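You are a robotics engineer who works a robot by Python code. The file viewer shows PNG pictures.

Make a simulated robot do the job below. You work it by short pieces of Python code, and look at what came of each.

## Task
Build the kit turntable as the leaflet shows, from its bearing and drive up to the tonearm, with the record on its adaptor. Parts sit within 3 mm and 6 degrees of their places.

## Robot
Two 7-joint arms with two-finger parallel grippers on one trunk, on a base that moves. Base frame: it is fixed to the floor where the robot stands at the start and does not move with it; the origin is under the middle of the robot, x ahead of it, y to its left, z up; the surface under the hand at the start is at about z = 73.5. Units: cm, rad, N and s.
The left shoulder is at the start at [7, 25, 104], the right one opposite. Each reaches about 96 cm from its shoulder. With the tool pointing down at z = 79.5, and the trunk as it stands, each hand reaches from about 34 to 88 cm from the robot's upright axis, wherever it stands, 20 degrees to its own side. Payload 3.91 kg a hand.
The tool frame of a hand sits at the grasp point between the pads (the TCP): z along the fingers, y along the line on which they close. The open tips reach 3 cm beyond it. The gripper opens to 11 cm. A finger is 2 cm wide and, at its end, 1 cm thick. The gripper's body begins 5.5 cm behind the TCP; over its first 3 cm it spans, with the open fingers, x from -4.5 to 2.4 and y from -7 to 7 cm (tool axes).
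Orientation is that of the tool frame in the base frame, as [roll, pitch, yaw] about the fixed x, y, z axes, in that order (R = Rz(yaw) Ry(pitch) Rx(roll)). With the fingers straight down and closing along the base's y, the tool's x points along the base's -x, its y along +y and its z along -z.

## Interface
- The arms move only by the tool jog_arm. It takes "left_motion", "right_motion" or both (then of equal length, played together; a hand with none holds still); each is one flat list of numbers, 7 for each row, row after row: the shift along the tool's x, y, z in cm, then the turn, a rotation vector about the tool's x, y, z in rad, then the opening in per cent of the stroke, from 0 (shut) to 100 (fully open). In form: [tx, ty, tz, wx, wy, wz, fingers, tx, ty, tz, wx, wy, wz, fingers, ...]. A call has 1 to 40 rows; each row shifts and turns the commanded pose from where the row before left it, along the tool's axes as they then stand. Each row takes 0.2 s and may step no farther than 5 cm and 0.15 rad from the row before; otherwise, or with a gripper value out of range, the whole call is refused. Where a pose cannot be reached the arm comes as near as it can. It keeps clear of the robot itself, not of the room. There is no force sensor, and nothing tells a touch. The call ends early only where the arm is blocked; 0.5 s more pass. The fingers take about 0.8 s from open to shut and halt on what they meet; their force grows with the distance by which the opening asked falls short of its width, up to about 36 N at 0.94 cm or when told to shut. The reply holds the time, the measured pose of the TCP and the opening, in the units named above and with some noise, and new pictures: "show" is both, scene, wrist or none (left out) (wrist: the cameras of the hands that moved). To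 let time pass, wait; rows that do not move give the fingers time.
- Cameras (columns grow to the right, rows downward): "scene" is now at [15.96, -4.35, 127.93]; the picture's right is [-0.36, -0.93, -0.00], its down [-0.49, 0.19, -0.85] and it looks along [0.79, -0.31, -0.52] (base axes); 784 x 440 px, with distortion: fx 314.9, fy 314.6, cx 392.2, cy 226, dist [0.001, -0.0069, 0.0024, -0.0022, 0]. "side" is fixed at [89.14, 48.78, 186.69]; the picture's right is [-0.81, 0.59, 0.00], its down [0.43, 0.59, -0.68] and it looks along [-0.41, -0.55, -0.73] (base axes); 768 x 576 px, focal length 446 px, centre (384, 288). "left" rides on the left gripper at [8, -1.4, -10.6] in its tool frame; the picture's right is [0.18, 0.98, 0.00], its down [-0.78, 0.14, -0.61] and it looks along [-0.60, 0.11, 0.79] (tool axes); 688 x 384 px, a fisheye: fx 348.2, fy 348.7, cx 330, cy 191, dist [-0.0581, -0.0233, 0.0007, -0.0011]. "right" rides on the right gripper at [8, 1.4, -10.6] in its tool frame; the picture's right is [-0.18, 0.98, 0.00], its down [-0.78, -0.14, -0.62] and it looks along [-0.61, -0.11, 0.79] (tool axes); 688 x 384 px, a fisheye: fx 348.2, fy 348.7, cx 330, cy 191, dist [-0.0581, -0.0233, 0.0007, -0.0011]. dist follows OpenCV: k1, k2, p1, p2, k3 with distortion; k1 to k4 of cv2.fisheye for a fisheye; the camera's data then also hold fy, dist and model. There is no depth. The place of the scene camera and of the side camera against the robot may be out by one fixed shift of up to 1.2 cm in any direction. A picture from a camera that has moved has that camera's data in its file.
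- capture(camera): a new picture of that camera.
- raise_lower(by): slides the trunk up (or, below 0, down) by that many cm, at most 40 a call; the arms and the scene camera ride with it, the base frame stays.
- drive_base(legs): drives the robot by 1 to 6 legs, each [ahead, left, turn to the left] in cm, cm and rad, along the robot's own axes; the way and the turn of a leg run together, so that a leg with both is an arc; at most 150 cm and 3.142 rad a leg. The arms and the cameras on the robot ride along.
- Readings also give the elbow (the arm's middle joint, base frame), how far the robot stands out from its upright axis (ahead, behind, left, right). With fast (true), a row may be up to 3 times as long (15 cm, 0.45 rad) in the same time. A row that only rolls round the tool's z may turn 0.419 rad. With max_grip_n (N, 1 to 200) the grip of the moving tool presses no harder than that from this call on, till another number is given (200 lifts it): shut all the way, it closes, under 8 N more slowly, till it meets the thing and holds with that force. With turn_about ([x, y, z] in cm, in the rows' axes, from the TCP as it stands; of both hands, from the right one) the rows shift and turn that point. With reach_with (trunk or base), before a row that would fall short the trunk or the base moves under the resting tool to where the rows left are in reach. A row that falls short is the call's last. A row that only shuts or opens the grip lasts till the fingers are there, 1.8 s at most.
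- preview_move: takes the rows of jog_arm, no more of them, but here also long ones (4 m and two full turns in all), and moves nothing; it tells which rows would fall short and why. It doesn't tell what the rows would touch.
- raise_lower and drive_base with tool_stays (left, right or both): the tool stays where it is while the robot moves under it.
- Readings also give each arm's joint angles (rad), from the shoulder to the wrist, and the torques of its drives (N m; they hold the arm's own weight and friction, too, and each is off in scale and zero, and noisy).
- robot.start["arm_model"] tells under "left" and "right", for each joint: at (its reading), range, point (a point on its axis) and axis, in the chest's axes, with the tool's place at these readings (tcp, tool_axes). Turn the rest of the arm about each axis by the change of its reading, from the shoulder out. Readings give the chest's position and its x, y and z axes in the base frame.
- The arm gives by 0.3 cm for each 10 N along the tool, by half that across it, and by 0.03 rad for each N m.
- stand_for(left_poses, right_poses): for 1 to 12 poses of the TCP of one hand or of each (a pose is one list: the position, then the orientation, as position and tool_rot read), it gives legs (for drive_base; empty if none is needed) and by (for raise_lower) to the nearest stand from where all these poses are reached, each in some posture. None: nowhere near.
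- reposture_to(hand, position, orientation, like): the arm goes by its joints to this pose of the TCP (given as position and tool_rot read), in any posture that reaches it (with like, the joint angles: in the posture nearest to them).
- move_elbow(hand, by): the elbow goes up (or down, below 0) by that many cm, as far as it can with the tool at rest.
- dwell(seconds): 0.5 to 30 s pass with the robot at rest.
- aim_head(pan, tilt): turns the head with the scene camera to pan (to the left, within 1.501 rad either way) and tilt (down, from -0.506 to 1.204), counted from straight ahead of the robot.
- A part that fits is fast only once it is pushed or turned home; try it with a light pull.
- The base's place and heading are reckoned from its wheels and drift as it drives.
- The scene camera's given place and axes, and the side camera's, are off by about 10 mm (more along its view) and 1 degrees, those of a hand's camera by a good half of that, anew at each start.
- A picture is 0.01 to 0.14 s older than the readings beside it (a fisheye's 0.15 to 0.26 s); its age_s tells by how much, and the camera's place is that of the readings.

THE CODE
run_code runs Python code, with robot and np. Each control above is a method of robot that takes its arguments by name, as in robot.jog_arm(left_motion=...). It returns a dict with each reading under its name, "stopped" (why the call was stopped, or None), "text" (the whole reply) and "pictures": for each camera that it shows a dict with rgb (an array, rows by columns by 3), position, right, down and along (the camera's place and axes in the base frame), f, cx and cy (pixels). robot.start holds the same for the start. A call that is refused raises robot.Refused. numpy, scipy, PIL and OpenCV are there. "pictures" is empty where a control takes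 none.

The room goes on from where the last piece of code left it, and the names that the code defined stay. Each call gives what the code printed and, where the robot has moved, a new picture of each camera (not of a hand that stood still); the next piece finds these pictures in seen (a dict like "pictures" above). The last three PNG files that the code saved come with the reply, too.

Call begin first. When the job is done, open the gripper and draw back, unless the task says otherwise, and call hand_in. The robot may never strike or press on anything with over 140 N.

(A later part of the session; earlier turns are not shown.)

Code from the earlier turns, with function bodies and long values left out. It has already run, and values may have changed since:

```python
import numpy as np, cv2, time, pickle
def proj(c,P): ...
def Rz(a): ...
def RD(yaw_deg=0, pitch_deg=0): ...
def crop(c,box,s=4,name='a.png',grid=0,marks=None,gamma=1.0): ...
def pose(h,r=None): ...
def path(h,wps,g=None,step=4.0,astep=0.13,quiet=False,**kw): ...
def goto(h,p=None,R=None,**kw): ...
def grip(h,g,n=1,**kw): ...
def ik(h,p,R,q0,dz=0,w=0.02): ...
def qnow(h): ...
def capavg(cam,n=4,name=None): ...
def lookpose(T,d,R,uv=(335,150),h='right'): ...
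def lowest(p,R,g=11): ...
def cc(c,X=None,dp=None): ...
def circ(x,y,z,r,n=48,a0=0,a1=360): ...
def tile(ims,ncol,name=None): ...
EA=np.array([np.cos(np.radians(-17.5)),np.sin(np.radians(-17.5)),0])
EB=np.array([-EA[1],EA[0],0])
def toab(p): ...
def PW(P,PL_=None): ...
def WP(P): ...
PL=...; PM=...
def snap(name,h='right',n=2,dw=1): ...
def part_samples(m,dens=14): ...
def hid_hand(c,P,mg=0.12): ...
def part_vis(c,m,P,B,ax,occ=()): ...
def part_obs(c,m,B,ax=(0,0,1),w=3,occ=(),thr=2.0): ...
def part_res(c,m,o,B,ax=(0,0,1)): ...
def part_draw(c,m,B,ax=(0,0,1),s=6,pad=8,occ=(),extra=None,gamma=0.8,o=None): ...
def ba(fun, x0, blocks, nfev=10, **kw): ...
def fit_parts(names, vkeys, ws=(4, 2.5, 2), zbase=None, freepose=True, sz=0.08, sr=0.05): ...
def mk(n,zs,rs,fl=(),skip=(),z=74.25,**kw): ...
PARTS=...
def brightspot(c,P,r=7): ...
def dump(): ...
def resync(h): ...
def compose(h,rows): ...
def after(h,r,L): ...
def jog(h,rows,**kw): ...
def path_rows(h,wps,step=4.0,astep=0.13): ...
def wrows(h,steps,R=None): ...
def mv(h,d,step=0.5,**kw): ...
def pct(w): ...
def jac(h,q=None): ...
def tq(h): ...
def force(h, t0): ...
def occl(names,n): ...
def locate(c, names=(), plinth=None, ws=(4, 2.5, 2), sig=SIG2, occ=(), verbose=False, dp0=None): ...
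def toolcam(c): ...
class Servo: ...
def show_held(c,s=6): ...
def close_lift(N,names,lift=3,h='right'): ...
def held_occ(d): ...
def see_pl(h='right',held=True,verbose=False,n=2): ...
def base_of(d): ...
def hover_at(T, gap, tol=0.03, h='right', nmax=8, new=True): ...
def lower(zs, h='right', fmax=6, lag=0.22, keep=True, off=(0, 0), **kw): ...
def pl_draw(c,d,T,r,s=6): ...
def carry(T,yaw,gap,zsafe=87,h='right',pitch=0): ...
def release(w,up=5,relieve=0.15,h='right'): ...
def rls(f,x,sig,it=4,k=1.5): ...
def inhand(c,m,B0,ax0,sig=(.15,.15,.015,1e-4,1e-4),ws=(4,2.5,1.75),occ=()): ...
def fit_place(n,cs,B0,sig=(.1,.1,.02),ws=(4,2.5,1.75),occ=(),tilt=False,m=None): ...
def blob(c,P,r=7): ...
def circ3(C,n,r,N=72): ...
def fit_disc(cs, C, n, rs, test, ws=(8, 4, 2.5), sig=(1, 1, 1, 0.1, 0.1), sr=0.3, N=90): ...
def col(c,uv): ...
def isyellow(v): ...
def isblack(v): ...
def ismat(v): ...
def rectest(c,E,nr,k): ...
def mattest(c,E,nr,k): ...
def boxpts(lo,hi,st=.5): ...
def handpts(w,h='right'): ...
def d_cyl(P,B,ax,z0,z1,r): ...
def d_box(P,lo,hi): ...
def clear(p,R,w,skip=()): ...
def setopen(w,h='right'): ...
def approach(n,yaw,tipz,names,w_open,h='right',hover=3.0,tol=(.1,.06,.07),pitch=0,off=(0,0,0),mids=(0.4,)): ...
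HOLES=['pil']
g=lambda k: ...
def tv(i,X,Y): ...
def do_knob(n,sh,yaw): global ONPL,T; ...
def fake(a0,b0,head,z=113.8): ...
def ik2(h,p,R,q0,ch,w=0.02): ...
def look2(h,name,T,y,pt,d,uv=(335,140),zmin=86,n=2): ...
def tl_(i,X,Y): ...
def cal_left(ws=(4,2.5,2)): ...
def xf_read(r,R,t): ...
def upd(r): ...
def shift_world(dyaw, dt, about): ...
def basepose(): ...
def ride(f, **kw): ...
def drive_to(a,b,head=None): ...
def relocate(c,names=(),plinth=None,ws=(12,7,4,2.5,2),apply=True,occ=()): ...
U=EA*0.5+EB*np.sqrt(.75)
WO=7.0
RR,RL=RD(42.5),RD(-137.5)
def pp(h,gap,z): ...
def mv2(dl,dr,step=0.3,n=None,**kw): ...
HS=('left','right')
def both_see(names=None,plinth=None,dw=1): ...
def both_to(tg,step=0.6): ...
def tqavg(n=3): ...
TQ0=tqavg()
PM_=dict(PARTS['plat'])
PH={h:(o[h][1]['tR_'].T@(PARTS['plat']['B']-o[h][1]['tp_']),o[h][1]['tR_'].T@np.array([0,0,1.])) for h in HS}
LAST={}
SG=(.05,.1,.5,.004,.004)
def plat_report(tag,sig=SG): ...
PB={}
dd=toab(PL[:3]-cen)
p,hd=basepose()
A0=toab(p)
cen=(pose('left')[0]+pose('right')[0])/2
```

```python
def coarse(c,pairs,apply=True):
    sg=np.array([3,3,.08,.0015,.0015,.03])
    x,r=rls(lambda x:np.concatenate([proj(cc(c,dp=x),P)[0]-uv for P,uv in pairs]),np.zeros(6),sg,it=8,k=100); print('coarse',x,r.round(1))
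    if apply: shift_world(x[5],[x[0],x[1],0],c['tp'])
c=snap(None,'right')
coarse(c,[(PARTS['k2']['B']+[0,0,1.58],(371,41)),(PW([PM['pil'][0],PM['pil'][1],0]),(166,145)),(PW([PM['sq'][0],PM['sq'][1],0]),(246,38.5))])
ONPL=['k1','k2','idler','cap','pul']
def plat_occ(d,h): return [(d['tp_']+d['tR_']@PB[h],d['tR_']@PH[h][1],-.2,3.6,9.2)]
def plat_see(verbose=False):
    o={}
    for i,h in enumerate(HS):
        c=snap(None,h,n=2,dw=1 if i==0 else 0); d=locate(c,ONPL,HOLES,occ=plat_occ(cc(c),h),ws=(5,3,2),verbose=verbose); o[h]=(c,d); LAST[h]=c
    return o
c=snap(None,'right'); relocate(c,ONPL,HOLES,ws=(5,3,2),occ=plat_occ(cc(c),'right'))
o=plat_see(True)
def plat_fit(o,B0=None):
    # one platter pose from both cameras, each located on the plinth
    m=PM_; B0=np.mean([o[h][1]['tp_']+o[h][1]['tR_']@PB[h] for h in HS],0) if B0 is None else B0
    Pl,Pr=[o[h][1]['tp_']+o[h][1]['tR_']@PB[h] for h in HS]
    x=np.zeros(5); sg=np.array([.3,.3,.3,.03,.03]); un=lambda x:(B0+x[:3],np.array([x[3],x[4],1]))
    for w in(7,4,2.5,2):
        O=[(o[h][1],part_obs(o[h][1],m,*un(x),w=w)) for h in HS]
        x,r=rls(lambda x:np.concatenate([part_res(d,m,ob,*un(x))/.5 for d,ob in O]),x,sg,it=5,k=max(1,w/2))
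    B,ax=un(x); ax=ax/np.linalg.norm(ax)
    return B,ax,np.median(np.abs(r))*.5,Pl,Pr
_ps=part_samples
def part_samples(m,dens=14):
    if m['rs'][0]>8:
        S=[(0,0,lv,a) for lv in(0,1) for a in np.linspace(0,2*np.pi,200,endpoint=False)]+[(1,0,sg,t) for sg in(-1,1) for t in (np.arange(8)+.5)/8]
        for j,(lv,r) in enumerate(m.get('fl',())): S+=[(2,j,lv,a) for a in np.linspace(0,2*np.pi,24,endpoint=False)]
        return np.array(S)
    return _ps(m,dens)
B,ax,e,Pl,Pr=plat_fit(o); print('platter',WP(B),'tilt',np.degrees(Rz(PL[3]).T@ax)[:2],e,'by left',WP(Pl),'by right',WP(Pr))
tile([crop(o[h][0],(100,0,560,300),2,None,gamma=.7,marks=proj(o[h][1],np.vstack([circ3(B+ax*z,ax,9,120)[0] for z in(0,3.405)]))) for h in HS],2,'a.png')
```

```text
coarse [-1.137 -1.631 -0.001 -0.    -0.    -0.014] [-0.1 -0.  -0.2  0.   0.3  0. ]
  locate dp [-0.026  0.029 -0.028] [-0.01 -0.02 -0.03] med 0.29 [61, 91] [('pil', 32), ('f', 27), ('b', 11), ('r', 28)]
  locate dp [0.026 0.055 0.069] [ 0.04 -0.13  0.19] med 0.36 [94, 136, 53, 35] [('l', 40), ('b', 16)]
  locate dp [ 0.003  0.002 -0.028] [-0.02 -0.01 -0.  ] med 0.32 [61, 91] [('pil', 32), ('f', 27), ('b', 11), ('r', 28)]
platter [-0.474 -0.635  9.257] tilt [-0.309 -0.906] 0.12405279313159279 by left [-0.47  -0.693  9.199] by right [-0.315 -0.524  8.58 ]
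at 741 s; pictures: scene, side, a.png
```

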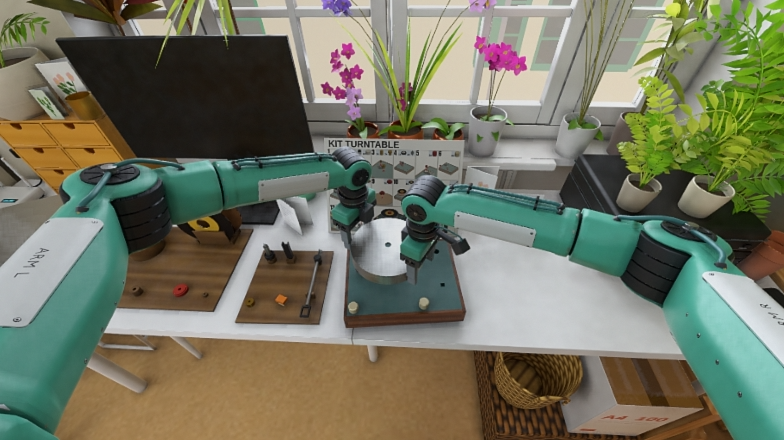

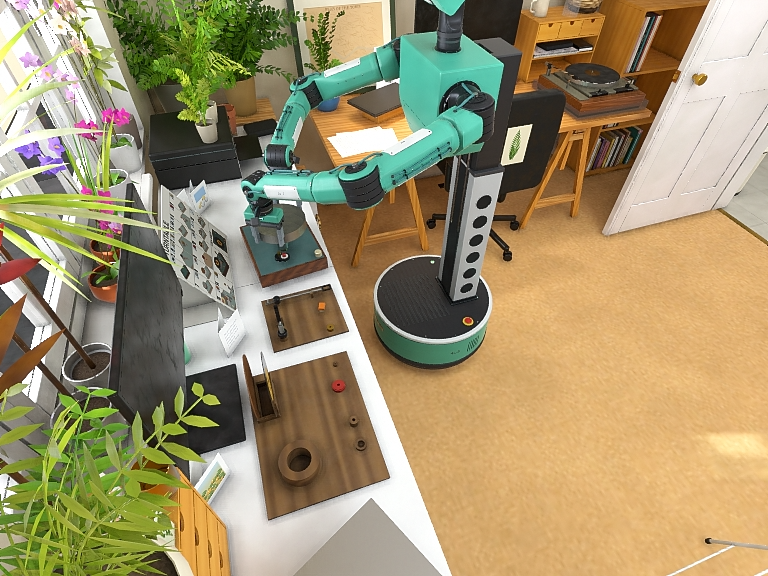

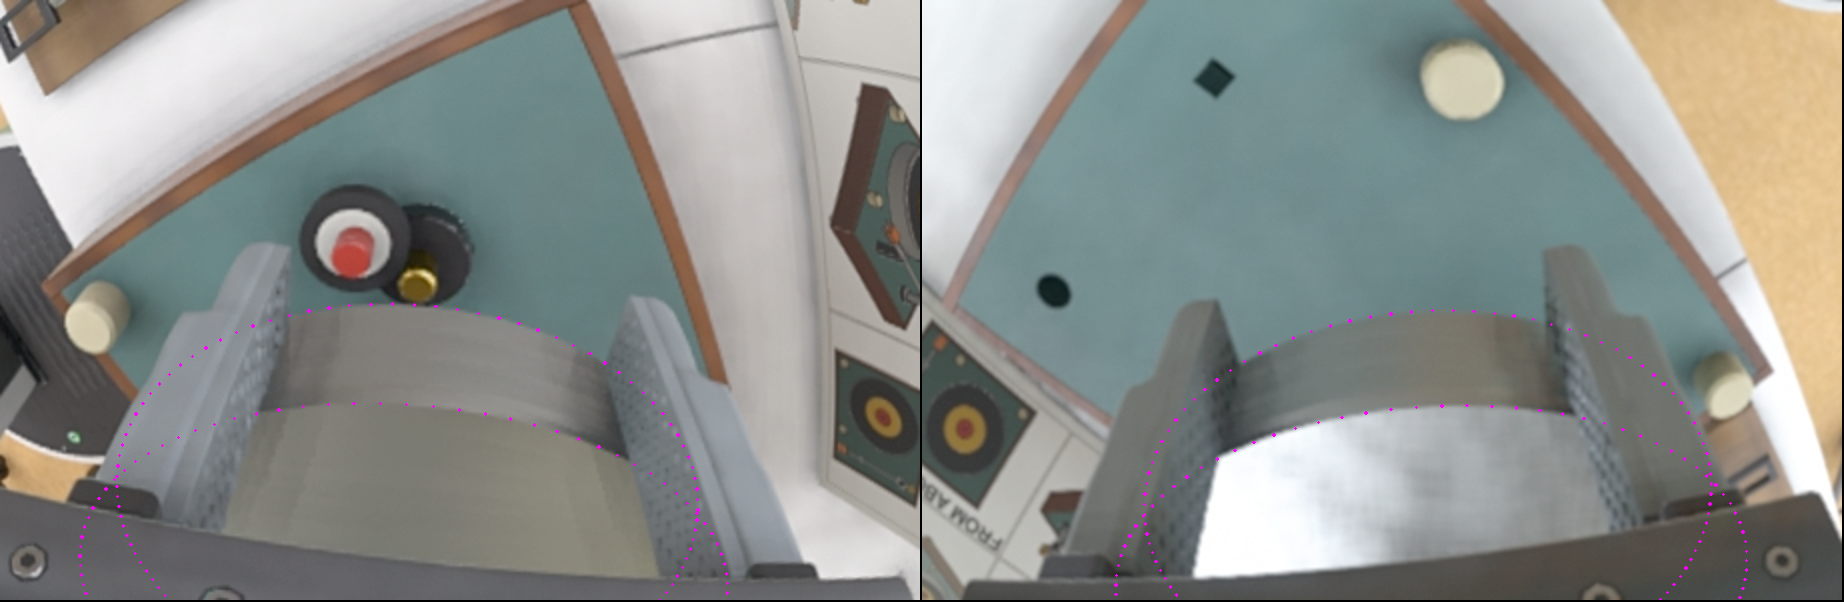

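```python
PS={'B':B,'ax':ax}
def plat_state(tag=''):
    o=plat_see(); mid=(o['left'][1]['tp_']+o['right'][1]['tp_'])/2
    B0=mid+PS.get('rel',np.array([0,0,-3.25])); B,ax,e,_,_=plat_fit(o,B0); PS.update(B=B,ax=ax,rel=B-mid,o=o)
    F={h:force(h,TQ0[h]) for h in HS}
    print(tag,'platter',WP(B),'tilt',np.degrees(Rz(PL[3]).T@ax)[:2].round(2),'rel',(B-mid).round(2),'e %.2f'%e,'squeeze %.1f'%((F['right']@U-F['left']@U)/2),'net',(F['left']+F['right']).round(1),'Fz',round(F['left'][2],1),round(F['right'][2],1))
    return B,ax
def plat_move(uv,z,level=0.0,gain=1.0,step=0.25):
    B,ax=PS['B'],PS['ax']; d=PW([uv[0],uv[1],z])-B; d[:2]*=gain; k=-(ax@U)*9.3*level
    return mv2(d-[0,0,k],d+[0,0,k],step)
plat_state('start')
AIM=(-0.05,0.04)
plat_move(AIM,WP(PS['B'])[2],level=1.0); plat_state('centred')
ride(robot.raise_lower,by=-4.0); plat_state('down')
plat_move(AIM,4.2,level=.7); plat_state('4.2')
s=capavg('scene',4); uv=proj(s,PS['B']+[0,0,3.4])[0]; crop(s,(uv[0]-70,uv[1]-60,uv[0]+70,uv[1]+70),7,'a.png',gamma=.8)
```

```text
start platter [-0.505 -0.621  9.263] tilt [-0.14 -1.  ] rel [-0.02  0.07 -3.23] e 0.13 squeeze 28.2 net [0.8 0.3 6. ] Fz 2.5 3.5
centred platter [-0.113 -0.019  9.228] tilt [0.52 0.33] rel [-0.04 -0.   -3.24] e 0.15 squeeze 29.1 net [1.4 0.4 6.6] Fz 3.2 3.5
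base ab [ -0.33 -58.04] heading -17.69 chest z 124.16 [('right', array([-0.36,  0.03, -0.49])), ('left', array([ 0.76,  1.54, -0.38]))]
down platter [-0.089 -0.025  5.222] tilt [0.39 0.29] rel [-0.02 -0.01 -3.23] e 0.15 squeeze 29.0 net [1.3 0.6 6.2] Fz 2.8 3.3
4.2 platter [-0.05   0.081  4.267] tilt [ 0.12 -0.23] rel [-0.01  0.02 -3.24] e 0.14 squeeze 28.6 net [1.3 0.6 6.3] Fz 2.8 3.6
at 747 s; pictures: scene, right, left, side, a.png
```

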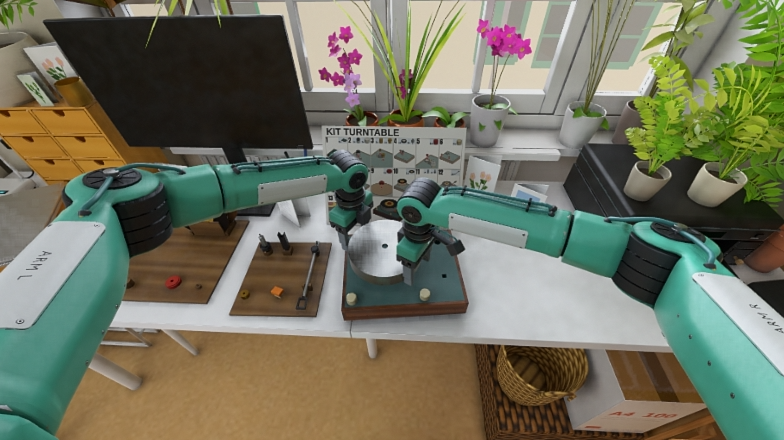

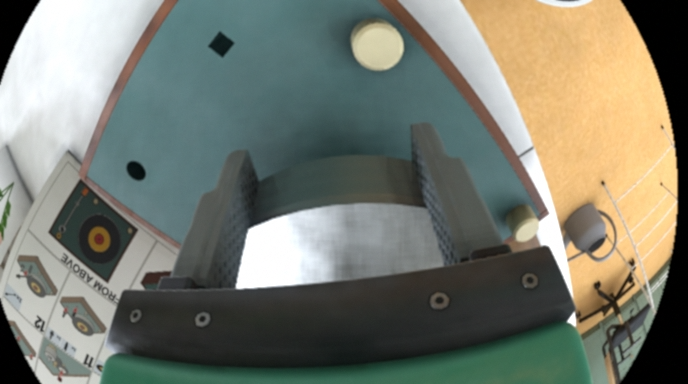

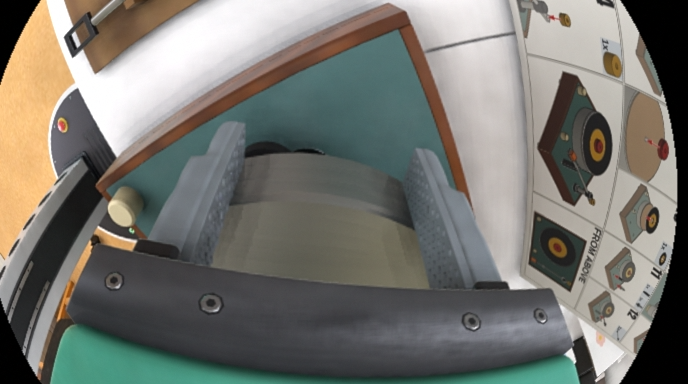

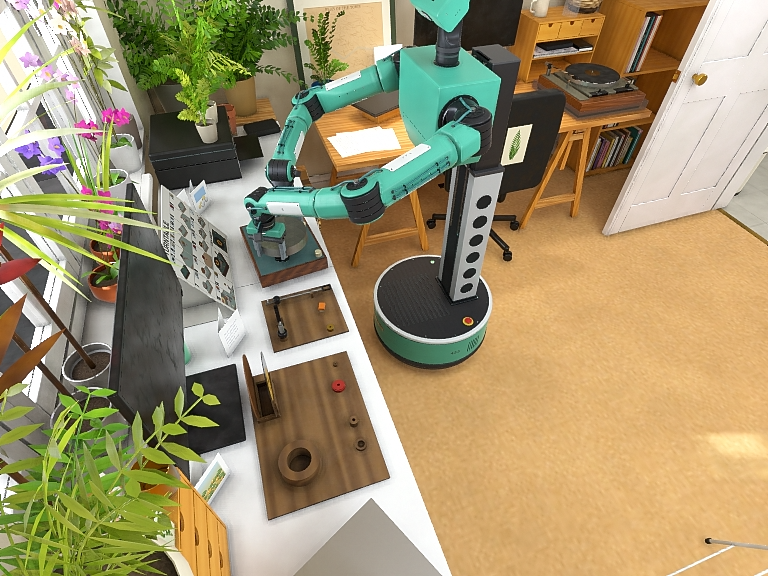

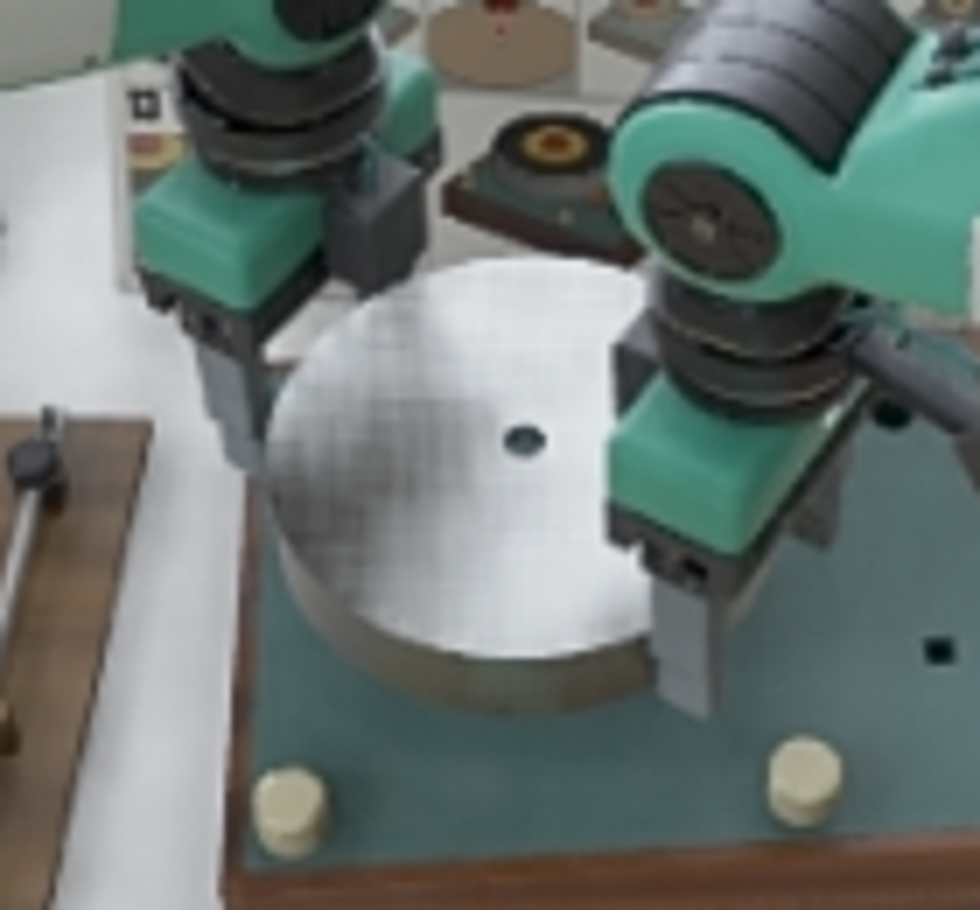

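```python
def netF(): return force('left',TQ0['left'])+force('right',TQ0['right'])
for z in (3.4,2.9,2.5,2.2,1.9,1.6,1.35,1.1,0.9,0.7,0.55):
    plat_move(AIM,z,level=.3,gain=.6); plat_state('%.2f'%z)
    if netF()[2]<3.0 or WP(PS['B'])[2]-z>0.2: print('contact'); break
s=capavg('scene',4); uv=proj(s,PS['B']+[0,0,3.4])[0]; crop(s,(uv[0]-70,uv[1]-60,uv[0]+70,uv[1]+70),7,'a.png',gamma=.8)
```

```text
3.40 platter [-0.049  0.086  3.299] tilt [ 0.1  -0.42] rel [-0.01  0.03 -3.25] e 0.12 squeeze 28.9 net [1.2 0.6 6. ] Fz 2.6 3.5
2.90 platter [-0.014  0.041  2.897] tilt [-0.03 -0.23] rel [ 0.01  0.01 -3.25] e 0.11 squeeze 28.6 net [1.3 0.6 6. ] Fz 2.6 3.4
2.50 platter [-0.083 -0.034  2.538] tilt [0.4  0.18] rel [-0.02 -0.01 -3.25] e 0.14 squeeze 28.2 net [1.1 0.8 5.9] Fz 2.7 3.2
2.20 platter [-0.029 -0.01   2.202] tilt [0.25 0.16] rel [-0.   -0.01 -3.25] e 0.15 squeeze 28.0 net [1.  0.7 6.3] Fz 2.9 3.4
1.90 platter [-0.024  0.093  1.927] tilt [ 0.1  -0.16] rel [ 0.01  0.01 -3.26] e 0.15 squeeze 27.3 net [0.9 0.6 5.6] Fz 2.4 3.1
1.60 platter [-0.042  0.049  1.601] tilt [0.09 0.07] rel [ 0.02 -0.02 -3.26] e 0.15 squeeze 28.1 net [1.  0.7 5.9] Fz 2.6 3.3
1.35 platter [-0.074  0.086  1.364] tilt [ 0.06 -0.24] rel [ 0.02  0.01 -3.26] e 0.13 squeeze 28.4 net [0.7 0.9 5.6] Fz 2.2 3.4
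1.10 platter [-0.065  0.104  1.045] tilt [-0.13 -0.8 ] rel [ 0.02  0.05 -3.26] e 0.12 squeeze 27.4 net [0.8 1.  6.1] Fz 2.5 3.6
0.90 platter [-0.052  0.033  0.966] tilt [ 0.23 -0.  ] rel [ 0.    0.01 -3.26] e 0.14 squeeze 28.6 net [0.5 0.5 3.6] Fz 1.2 2.4
0.70 platter [-0.079  0.002  0.936] tilt [-0.19 -0.54] rel [ 0.02  0.03 -3.26] e 0.10 squeeze 28.9 net [ 0.9 -0.1 -6.4] Fz -3.8 -2.6
contact
at 760 s; pictures: scene, right, left, side, a.png
```

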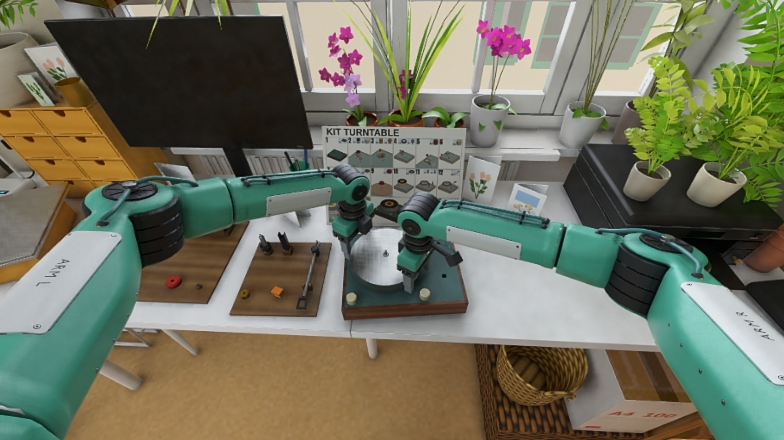

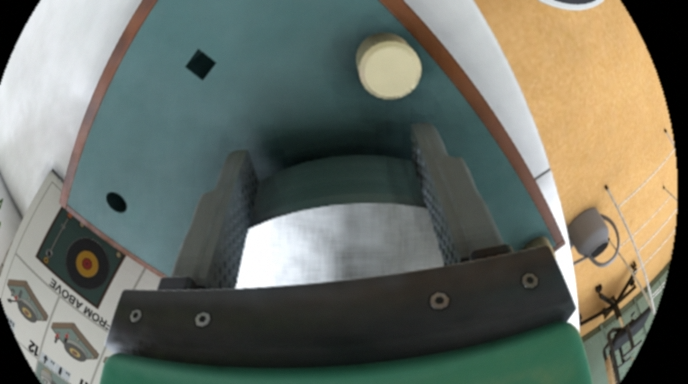

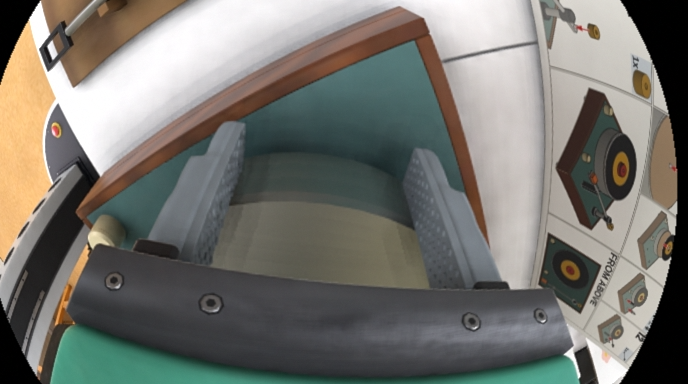

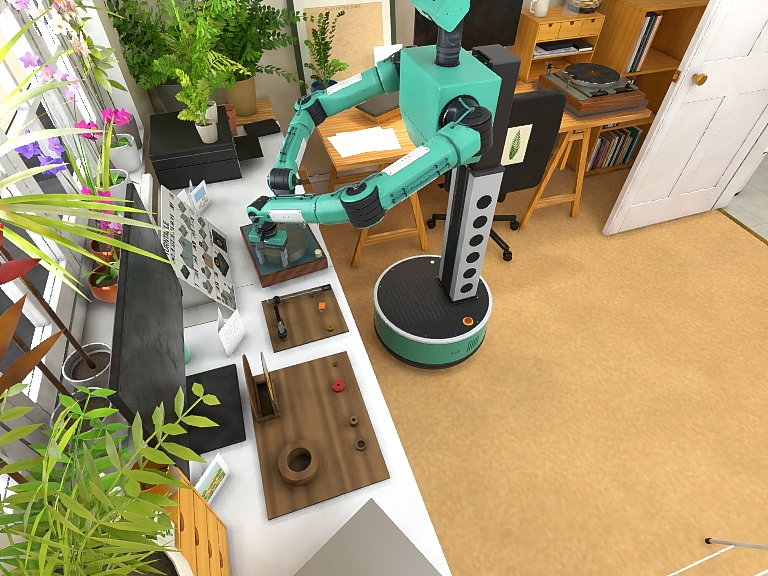

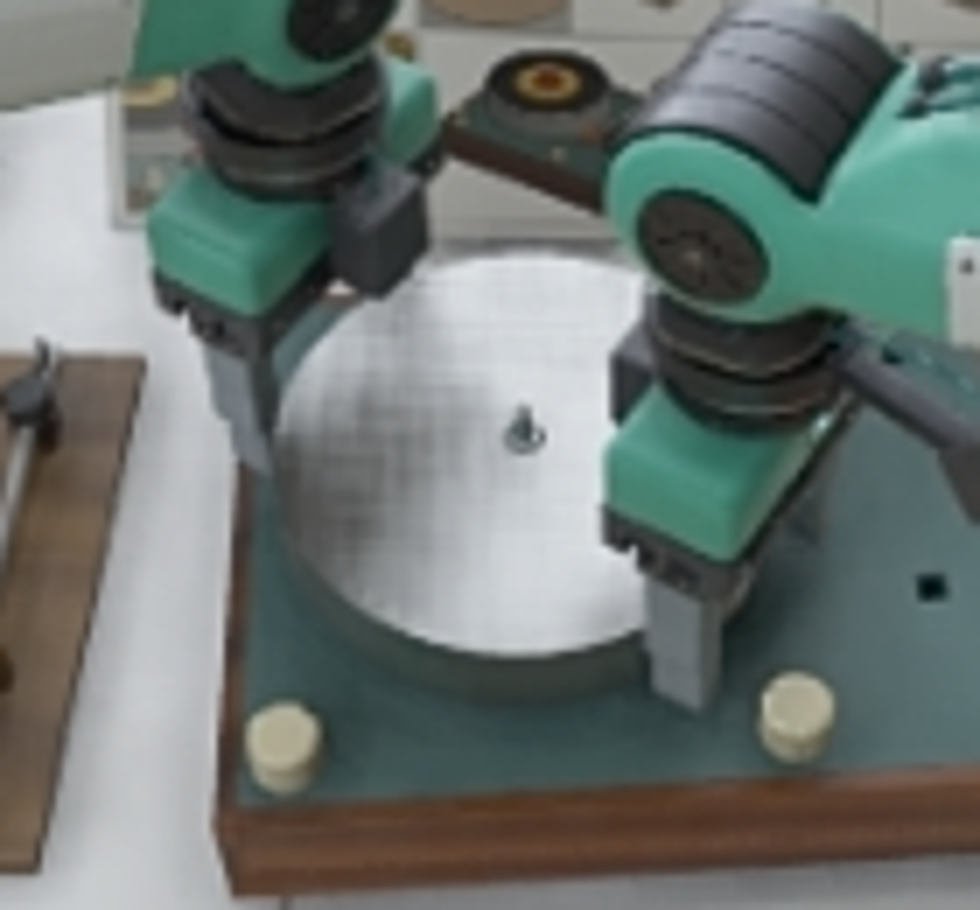

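```python
mv2([0,0,.1],[0,0,.1]); plat_state('eased')
for i in range(4):
    mv2(U*0.23,-U*0.23,0.12); plat_state('open%d'%i)
mv2(U*0.55,-U*0.55,0.15); upd(robot.dwell(seconds=.5)); print(netF())
mv2([0,0,6],[0,0,6],1.0); mv2(U*6+[0,0,5],-U*6+[0,0,5],2)
for h in HS: setopen(11,h)
PARTS['plat']['B']=PS['B'].copy()
ds=[]
for h in HS:
    c=snap('pA'+h,h,n=3); ds.append(locate(c,['k1','k2'],HOLES,verbose=True,occ=occl(['plat'],None)))
B,tl=fit_place('plat',ds,PARTS['plat']['B'],sig=(.2,.2,.2),tilt=True); print(WP(B),tl)
tile([crop(d,(130,0,560,300),2,None,gamma=.8,marks=proj(d,circ(B[0],B[1],B[2]+3.405,9,100))) for d in ds],2,'a.png')
```

```text
eased platter [-0.065 -0.002  0.93 ] tilt [-0.1  -0.44] rel [ 0.02  0.03 -3.26] e 0.13 squeeze 29.5 net [ 1.1  0.5 -5.9] Fz -3.8 -2.1
open0 platter [-0.075 -0.051  0.945] tilt [ 0.1 -0.1] rel [ 0.    0.   -3.25] e 0.14 squeeze 21.8 net [-0.1 -1.1 -3. ] Fz -2.8 -0.3
open1 platter [-0.1   -0.068  0.936] tilt [0.53 0.24] rel [-0.02  0.01 -3.24] e 0.15 squeeze 16.5 net [-0.9 -0.8 -1.8] Fz -2.2 0.3
open2 platter [-0.152 -0.109  0.946] tilt [0.43 0.39] rel [-0.   -0.02 -3.25] e 0.12 squeeze 11.6 net [-1.8 -0.  -1.4] Fz -1.8 0.4
open3 platter [-0.178 -0.139  0.974] tilt [0.79 0.35] rel [-0.01  0.01 -3.25] e 0.16 squeeze 5.4 net [-2.1 -0.8 -0.5] Fz -1.3 0.8
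[-0.359  0.25  -1.075]
left opening 10.99 at [ 57.617 -58.365  94.65 ]
right opening 11.0 at [ 34.767 -79.674  94.88 ]
  locate dp [ 0.024 -0.068  0.024] [-0.08  0.04  0.05] med 0.22 [26] [('pil', 14), ('l', 28), ('b', 39)]
  locate dp [ 0.005  0.1   -0.006] [-0.12  0.04 -0.11] med 0.42 [32, 93] [('f', 25), ('r', 40)]
[-0.12  -0.163  0.916] [ 0.035 -0.279]
at 773 s; pictures: scene, right, left, side, a.png
```

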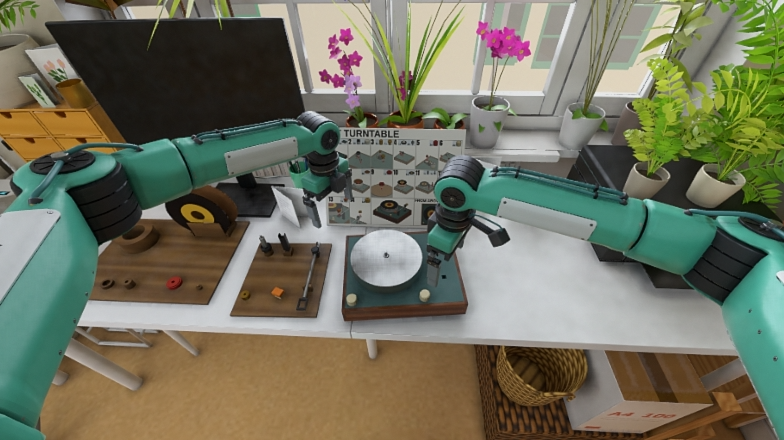

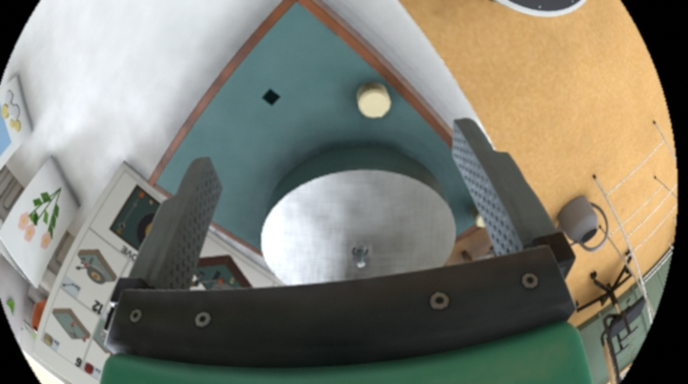

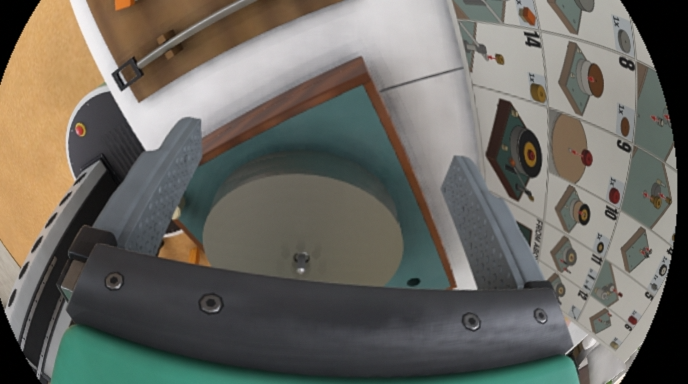

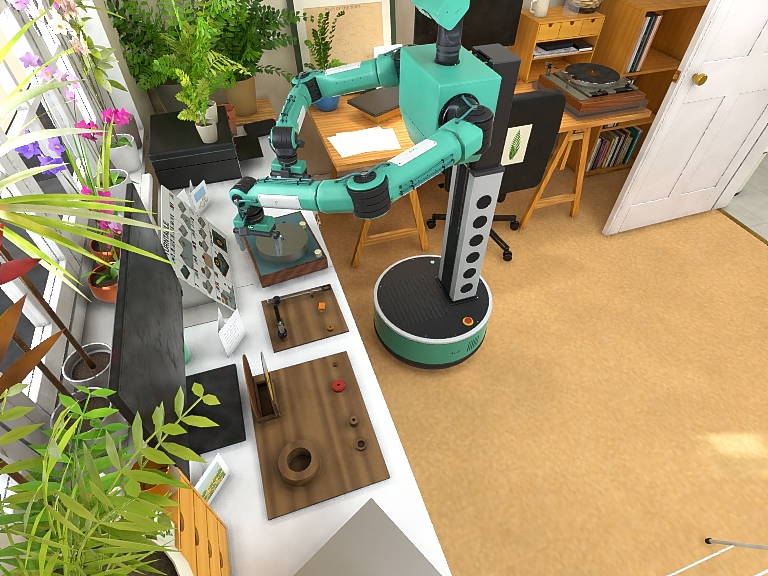

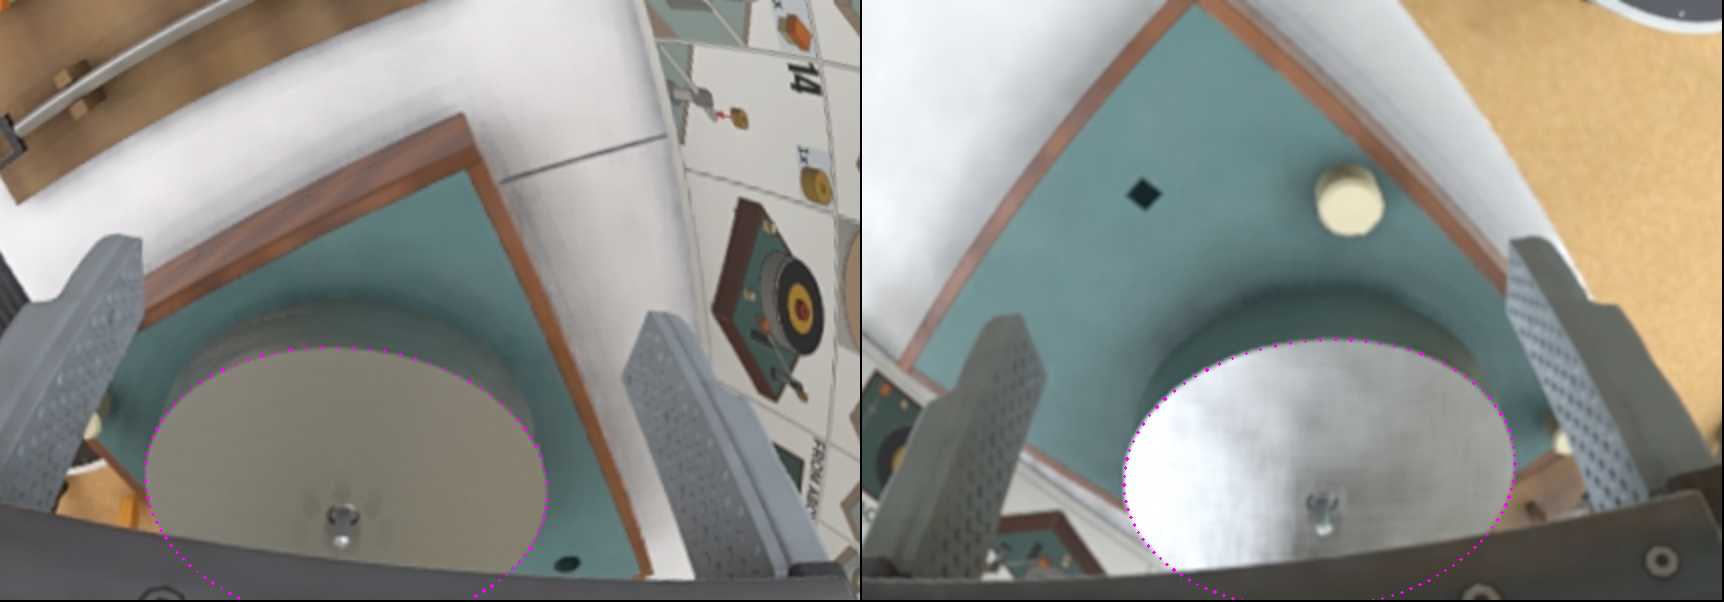

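```python
PIN=dict(B=PW([-.1,-.1,4.3]),zs=[0,1.55],rs=[.34],fl=[],skip=((0,0),))
def lookh(h,name,T,y,pt,d,uv=(335,140),zmin=88,n=3,via=None):
    R=RD(y,pt); d2=d
    while lowest(lookpose(T,d2,R,uv,h),R)<zmin and d2<d+25: d2+=0.5
    p=lookpose(T,d2,R,uv,h); q,e=ik(h,p,R,qnow(h))
    if e>0.05: print(name,'skip',e); return None
    goto(h,p,R,quiet=True); c=snap(name,h,n=n); print(name,toab(c['tp']).round(1),c['q']); return c
mv('right',-U*8+[0,0,3],2)
OCC=lambda: [(PARTS['plat']['B'],(0,0,1),-.2,3.9,9.25)]
ds=[]
for k,(y,pt,dd) in {'pB':(-120,-15,30),'pC':(-60,-20,30),'pD':(-17,-10,30)}.items():
    c=lookh('left',k,PW([0,0,4]),y,pt,dd,uv=(325,150),zmin=90)
    if c is not None: ds.append(locate(c,['k1','k2'],HOLES,verbose=True,occ=OCC()))
B,tl=fit_place('plat',ds,PARTS['plat']['B'],sig=(.2,.2,.2),tilt=True); print('platter',WP(B),tl); PARTS['plat']['B']=B
for d in ds: print(WP(fit_place('plat',[d],B,sig=(.2,.2,.01))))
Bp=fit_place(None,ds,PIN['B'],sig=(.2,.2,.1),m=PIN,ws=(3,2,1.5)); print('pin',WP(Bp))
tile([part_draw(d,PIN,Bp,s=10,pad=14,extra=proj(d,circ(B[0],B[1],B[2]+3.405,.7,30))) for d in ds],3,'a.png')
```

```text
pB [ 64.2 -47.8  99.8] [ 1.607  0.354 -1.796  1.47   1.457 -1.567 -0.658]
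  locate dp [ 0.123 -0.005 -0.053] [0.16 0.04 0.14] med 0.25 [93, 90] [('pil', 32), ('f', 17), ('l', 39), ('b', 33)]
pC [ 63.2 -51.2 100.3] [ 1.548  0.229 -1.73   1.223  1.695 -1.745  0.258]
  locate dp [ 0.033 -0.015  0.006] [ 0.2  -0.    0.06] med 0.44 [70] [('f', 22), ('l', 30), ('b', 11), ('r', 7)]
pD [ 60.4 -52.8  99.8] [ 1.536  0.358 -1.674  1.447  1.707 -1.532  1.094]
  locate dp [ 0.085  0.1   -0.067] [0.04 0.03 0.12] med 0.29 [93, 92] [('pil', 11), ('f', 35), ('l', 21), ('b', 20), ('r', 20)]
platter [-0.113 -0.146  0.937] [-0.273 -0.275]
[-0.121 -0.15   0.93 ]
[-0.121 -0.155  0.937]
[-0.112 -0.147  0.942]
pin [-0.114 -0.094  4.3  ]
at 782 s; pictures: scene, right, left, side, a.png
```

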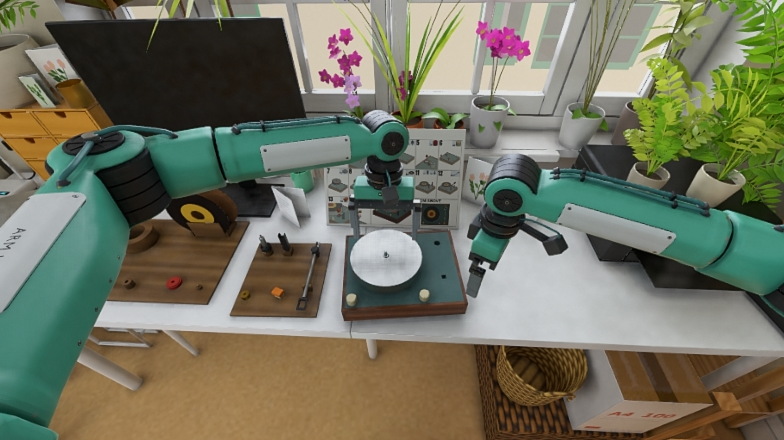

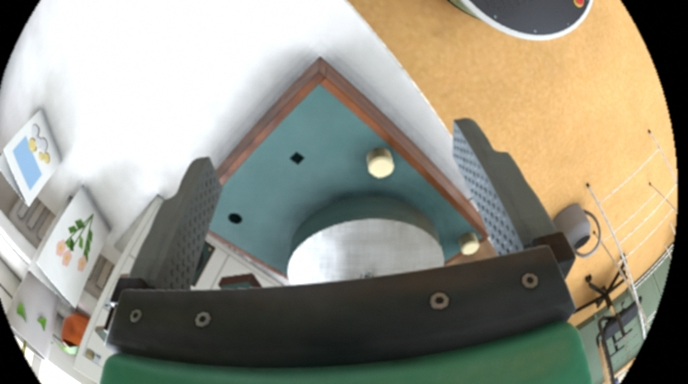

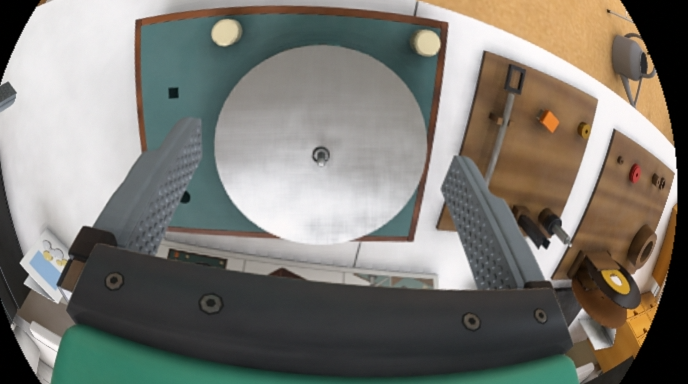

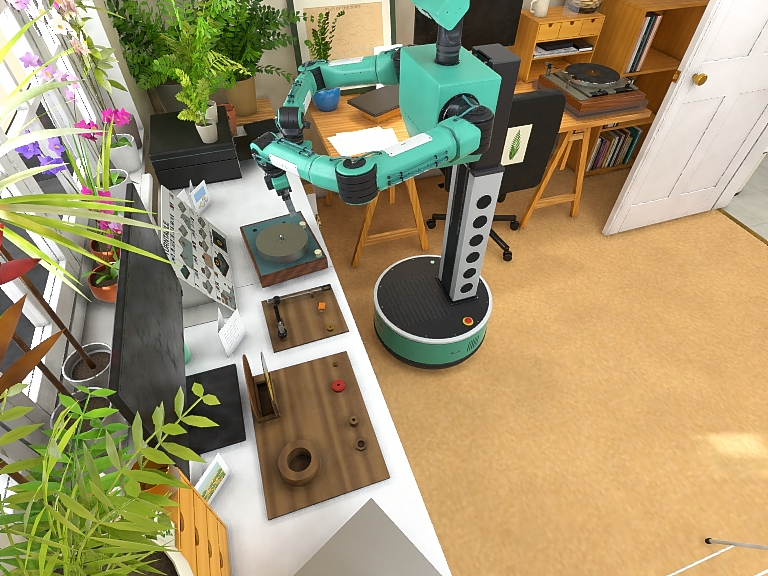

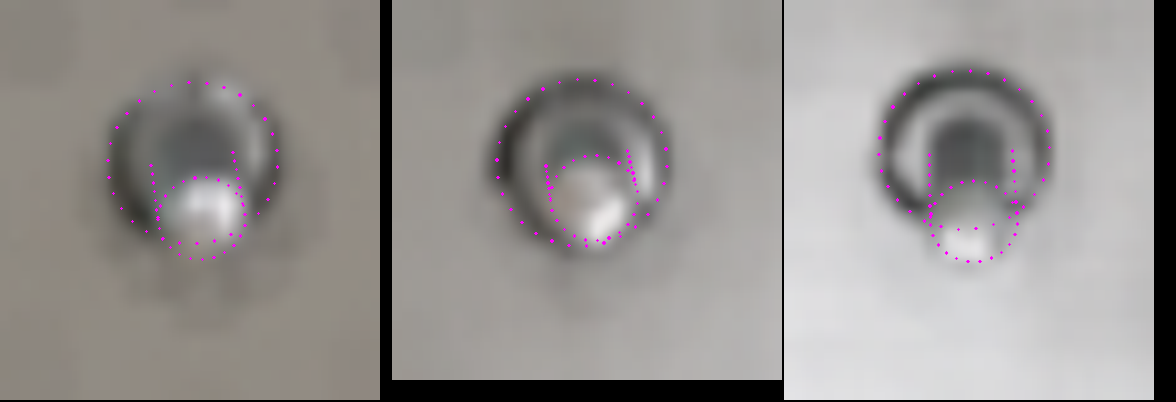

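```python
c=lookh('left','pE',PW([0,0,4]),-115,8,33,uv=(325,170),zmin=92)
def watch_plat():
    c=snap(None,'left',n=3); d=locate(c,['k1','k2'],HOLES,occ=OCC(),ws=(3,2))
    B=fit_place('plat',[d],PARTS['plat']['B'],sig=(.2,.2,.01),ws=(3,2)); PARTS['plat']['B']=B; return WP(B)
print(watch_plat(),toab(pose('left')[0]))
Cp=PARTS['plat']['B'].copy(); setopen(WO); ZT=Cp[2]+0.4+3.04
path('right',[(pp('right',1.2,92),RR),(pp('right',1.2,ZT),RR)],step=2)
sv=Servo('right'); c=snap(None); d=locate(c,['k1','k2'],HOLES,occ=OCC(),verbose=True); sv.see(d['tp_'])
sv.to(pp('right',.3,ZT),.3); c=snap(None); d=locate(c,['k1','k2'],HOLES,occ=OCC()); sv.see(d['tp_']); print(RR.T@(d['tp_']-pp('right',0,ZT))); t0=tq('right')
sv.to(pp('right',.15,ZT),.3)
for i in range(9):
    w=watch_plat(); s_=(Rz(PL[3])@w)[:2]@U[:2]; print(i,w,'along U %.3f'%s_,force('right',t0).round(1))
    if s_>-0.03: break
    mv('right',U*0.07)
```

```text
pE [ 65.2 -39.1  98.6] [ 1.468  0.658 -1.599  1.501  1.6   -1.379 -0.866]
[-0.124 -0.174  0.929] [ 65.207 -39.099  98.56 ]
right opening 6.98 at [ 28.921 -85.082  98.01 ]
right at [ 38.603 -75.991  84.1  ] err [-0.015  0.184  0.084] deg [-0.31 -0.13  0.24] open 6.98
  locate dp [ 0.116 -0.014  0.049] [0.04 0.09 0.06] med 0.23 [91] [('pil', 32), ('f', 30), ('b', 11), ('r', 32)]
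[0.366 0.047 0.088]
0 [-0.117 -0.172  0.926] along U -0.208 [ 0.1 -0.  -0.2]
1 [-0.116 -0.17   0.922] along U -0.206 [ 0.2  0.  -0.3]
2 [-0.119 -0.174  0.918] along U -0.211 [ 0.2  0.  -0.2]
3 [-0.072 -0.13   0.917] along U -0.147 [ 0.9  0.4 -0.4]
4 [-0.044 -0.077  0.921] along U -0.088 [ 0.6  0.3 -0.4]
5 [-0.029 -0.052  0.925] along U -0.059 [ 0.7  0.3 -0.2]
6 [0.039 0.019 0.931] along U 0.038 [ 1.1  0.7 -0.6]
at 800 s; pictures: scene, right, left, side
```

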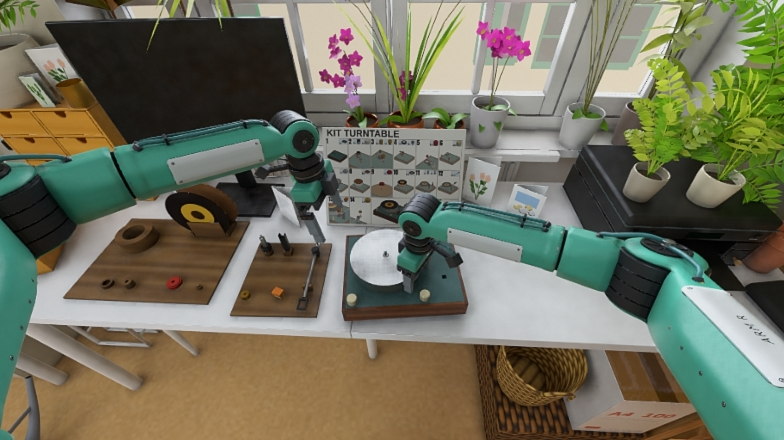

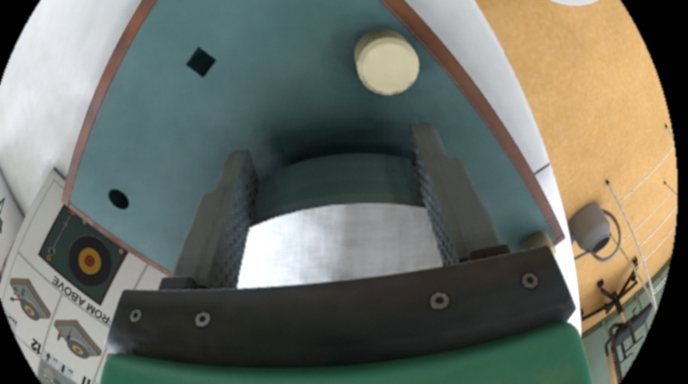

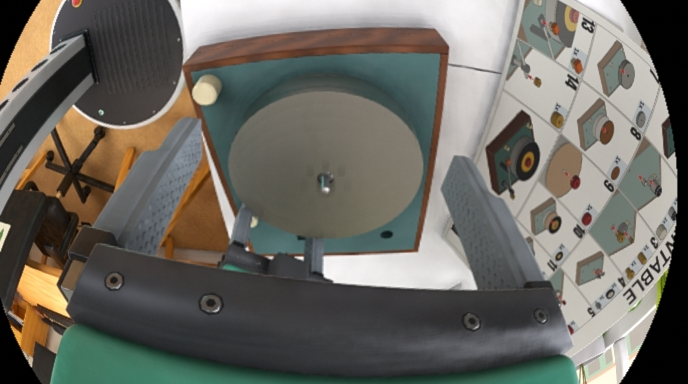

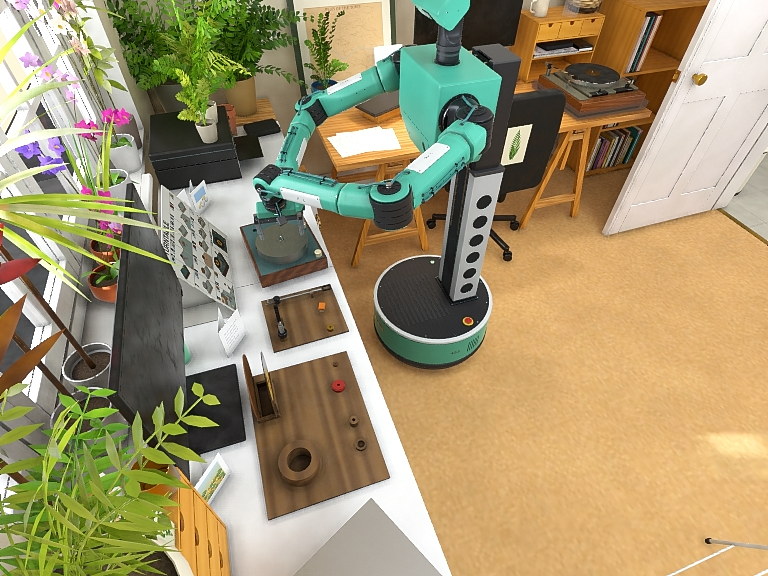

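```python
U=EA*0.5+EB*0.866
print(pose('right'))
mv('right',-U*1.0)
mv('right',np.array([0,0,8.0]))
print(watch_plat())
import inspect
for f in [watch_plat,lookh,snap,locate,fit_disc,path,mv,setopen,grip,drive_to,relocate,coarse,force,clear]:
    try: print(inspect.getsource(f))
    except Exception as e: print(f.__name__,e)
```

```text
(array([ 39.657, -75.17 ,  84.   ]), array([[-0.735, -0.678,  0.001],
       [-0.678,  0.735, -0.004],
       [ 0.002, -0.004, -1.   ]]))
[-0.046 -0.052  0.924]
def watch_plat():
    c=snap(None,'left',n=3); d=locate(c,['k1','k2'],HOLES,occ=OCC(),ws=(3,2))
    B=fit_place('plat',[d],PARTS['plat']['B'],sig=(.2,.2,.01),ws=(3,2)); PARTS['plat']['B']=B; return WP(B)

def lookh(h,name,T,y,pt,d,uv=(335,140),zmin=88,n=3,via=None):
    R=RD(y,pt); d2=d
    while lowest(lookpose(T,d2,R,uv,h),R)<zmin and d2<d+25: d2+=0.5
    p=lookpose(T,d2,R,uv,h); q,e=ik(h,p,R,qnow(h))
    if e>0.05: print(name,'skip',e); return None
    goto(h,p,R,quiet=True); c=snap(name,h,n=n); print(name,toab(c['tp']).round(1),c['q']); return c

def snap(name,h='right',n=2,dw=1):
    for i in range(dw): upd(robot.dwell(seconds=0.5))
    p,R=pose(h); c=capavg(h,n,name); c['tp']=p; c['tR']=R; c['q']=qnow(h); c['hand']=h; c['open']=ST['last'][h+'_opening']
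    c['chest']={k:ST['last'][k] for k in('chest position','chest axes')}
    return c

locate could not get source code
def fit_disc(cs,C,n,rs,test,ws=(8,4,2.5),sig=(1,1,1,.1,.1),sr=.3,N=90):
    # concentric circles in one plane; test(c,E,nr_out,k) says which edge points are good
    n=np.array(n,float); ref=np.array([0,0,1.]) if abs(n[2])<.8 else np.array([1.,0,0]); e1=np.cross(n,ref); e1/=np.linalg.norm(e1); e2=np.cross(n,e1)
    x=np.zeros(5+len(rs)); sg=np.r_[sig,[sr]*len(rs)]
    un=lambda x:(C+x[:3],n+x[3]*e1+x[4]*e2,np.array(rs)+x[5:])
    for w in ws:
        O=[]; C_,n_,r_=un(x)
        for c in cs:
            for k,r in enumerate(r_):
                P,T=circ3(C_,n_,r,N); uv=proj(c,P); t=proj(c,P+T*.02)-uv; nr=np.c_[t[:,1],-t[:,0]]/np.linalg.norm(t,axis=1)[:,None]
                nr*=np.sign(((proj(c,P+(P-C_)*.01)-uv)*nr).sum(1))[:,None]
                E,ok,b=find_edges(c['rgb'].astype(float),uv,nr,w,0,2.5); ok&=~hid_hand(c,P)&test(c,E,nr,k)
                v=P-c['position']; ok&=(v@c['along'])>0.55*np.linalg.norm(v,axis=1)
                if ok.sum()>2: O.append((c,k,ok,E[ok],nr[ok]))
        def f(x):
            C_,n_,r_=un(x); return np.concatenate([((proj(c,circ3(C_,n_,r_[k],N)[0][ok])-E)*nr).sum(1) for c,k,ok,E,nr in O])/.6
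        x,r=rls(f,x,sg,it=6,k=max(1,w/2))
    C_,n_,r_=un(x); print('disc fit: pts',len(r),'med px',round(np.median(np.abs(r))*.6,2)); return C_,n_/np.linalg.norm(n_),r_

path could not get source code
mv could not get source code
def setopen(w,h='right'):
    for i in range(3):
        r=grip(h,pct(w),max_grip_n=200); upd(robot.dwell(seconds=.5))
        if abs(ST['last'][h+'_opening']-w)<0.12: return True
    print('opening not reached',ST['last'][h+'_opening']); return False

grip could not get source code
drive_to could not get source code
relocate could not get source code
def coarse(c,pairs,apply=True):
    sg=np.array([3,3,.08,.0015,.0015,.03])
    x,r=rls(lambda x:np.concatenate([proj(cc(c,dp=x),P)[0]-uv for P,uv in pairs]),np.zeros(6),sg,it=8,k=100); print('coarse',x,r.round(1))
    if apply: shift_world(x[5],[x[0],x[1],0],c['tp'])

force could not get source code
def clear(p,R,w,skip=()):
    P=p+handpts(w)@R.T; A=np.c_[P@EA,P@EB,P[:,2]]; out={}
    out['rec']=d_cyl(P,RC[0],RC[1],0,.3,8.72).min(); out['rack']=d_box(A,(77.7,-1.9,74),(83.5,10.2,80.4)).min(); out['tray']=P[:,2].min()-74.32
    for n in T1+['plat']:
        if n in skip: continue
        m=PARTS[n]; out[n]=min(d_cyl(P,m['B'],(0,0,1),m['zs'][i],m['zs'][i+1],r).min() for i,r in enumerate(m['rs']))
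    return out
at 805 s; pictures: scene, right, side
```

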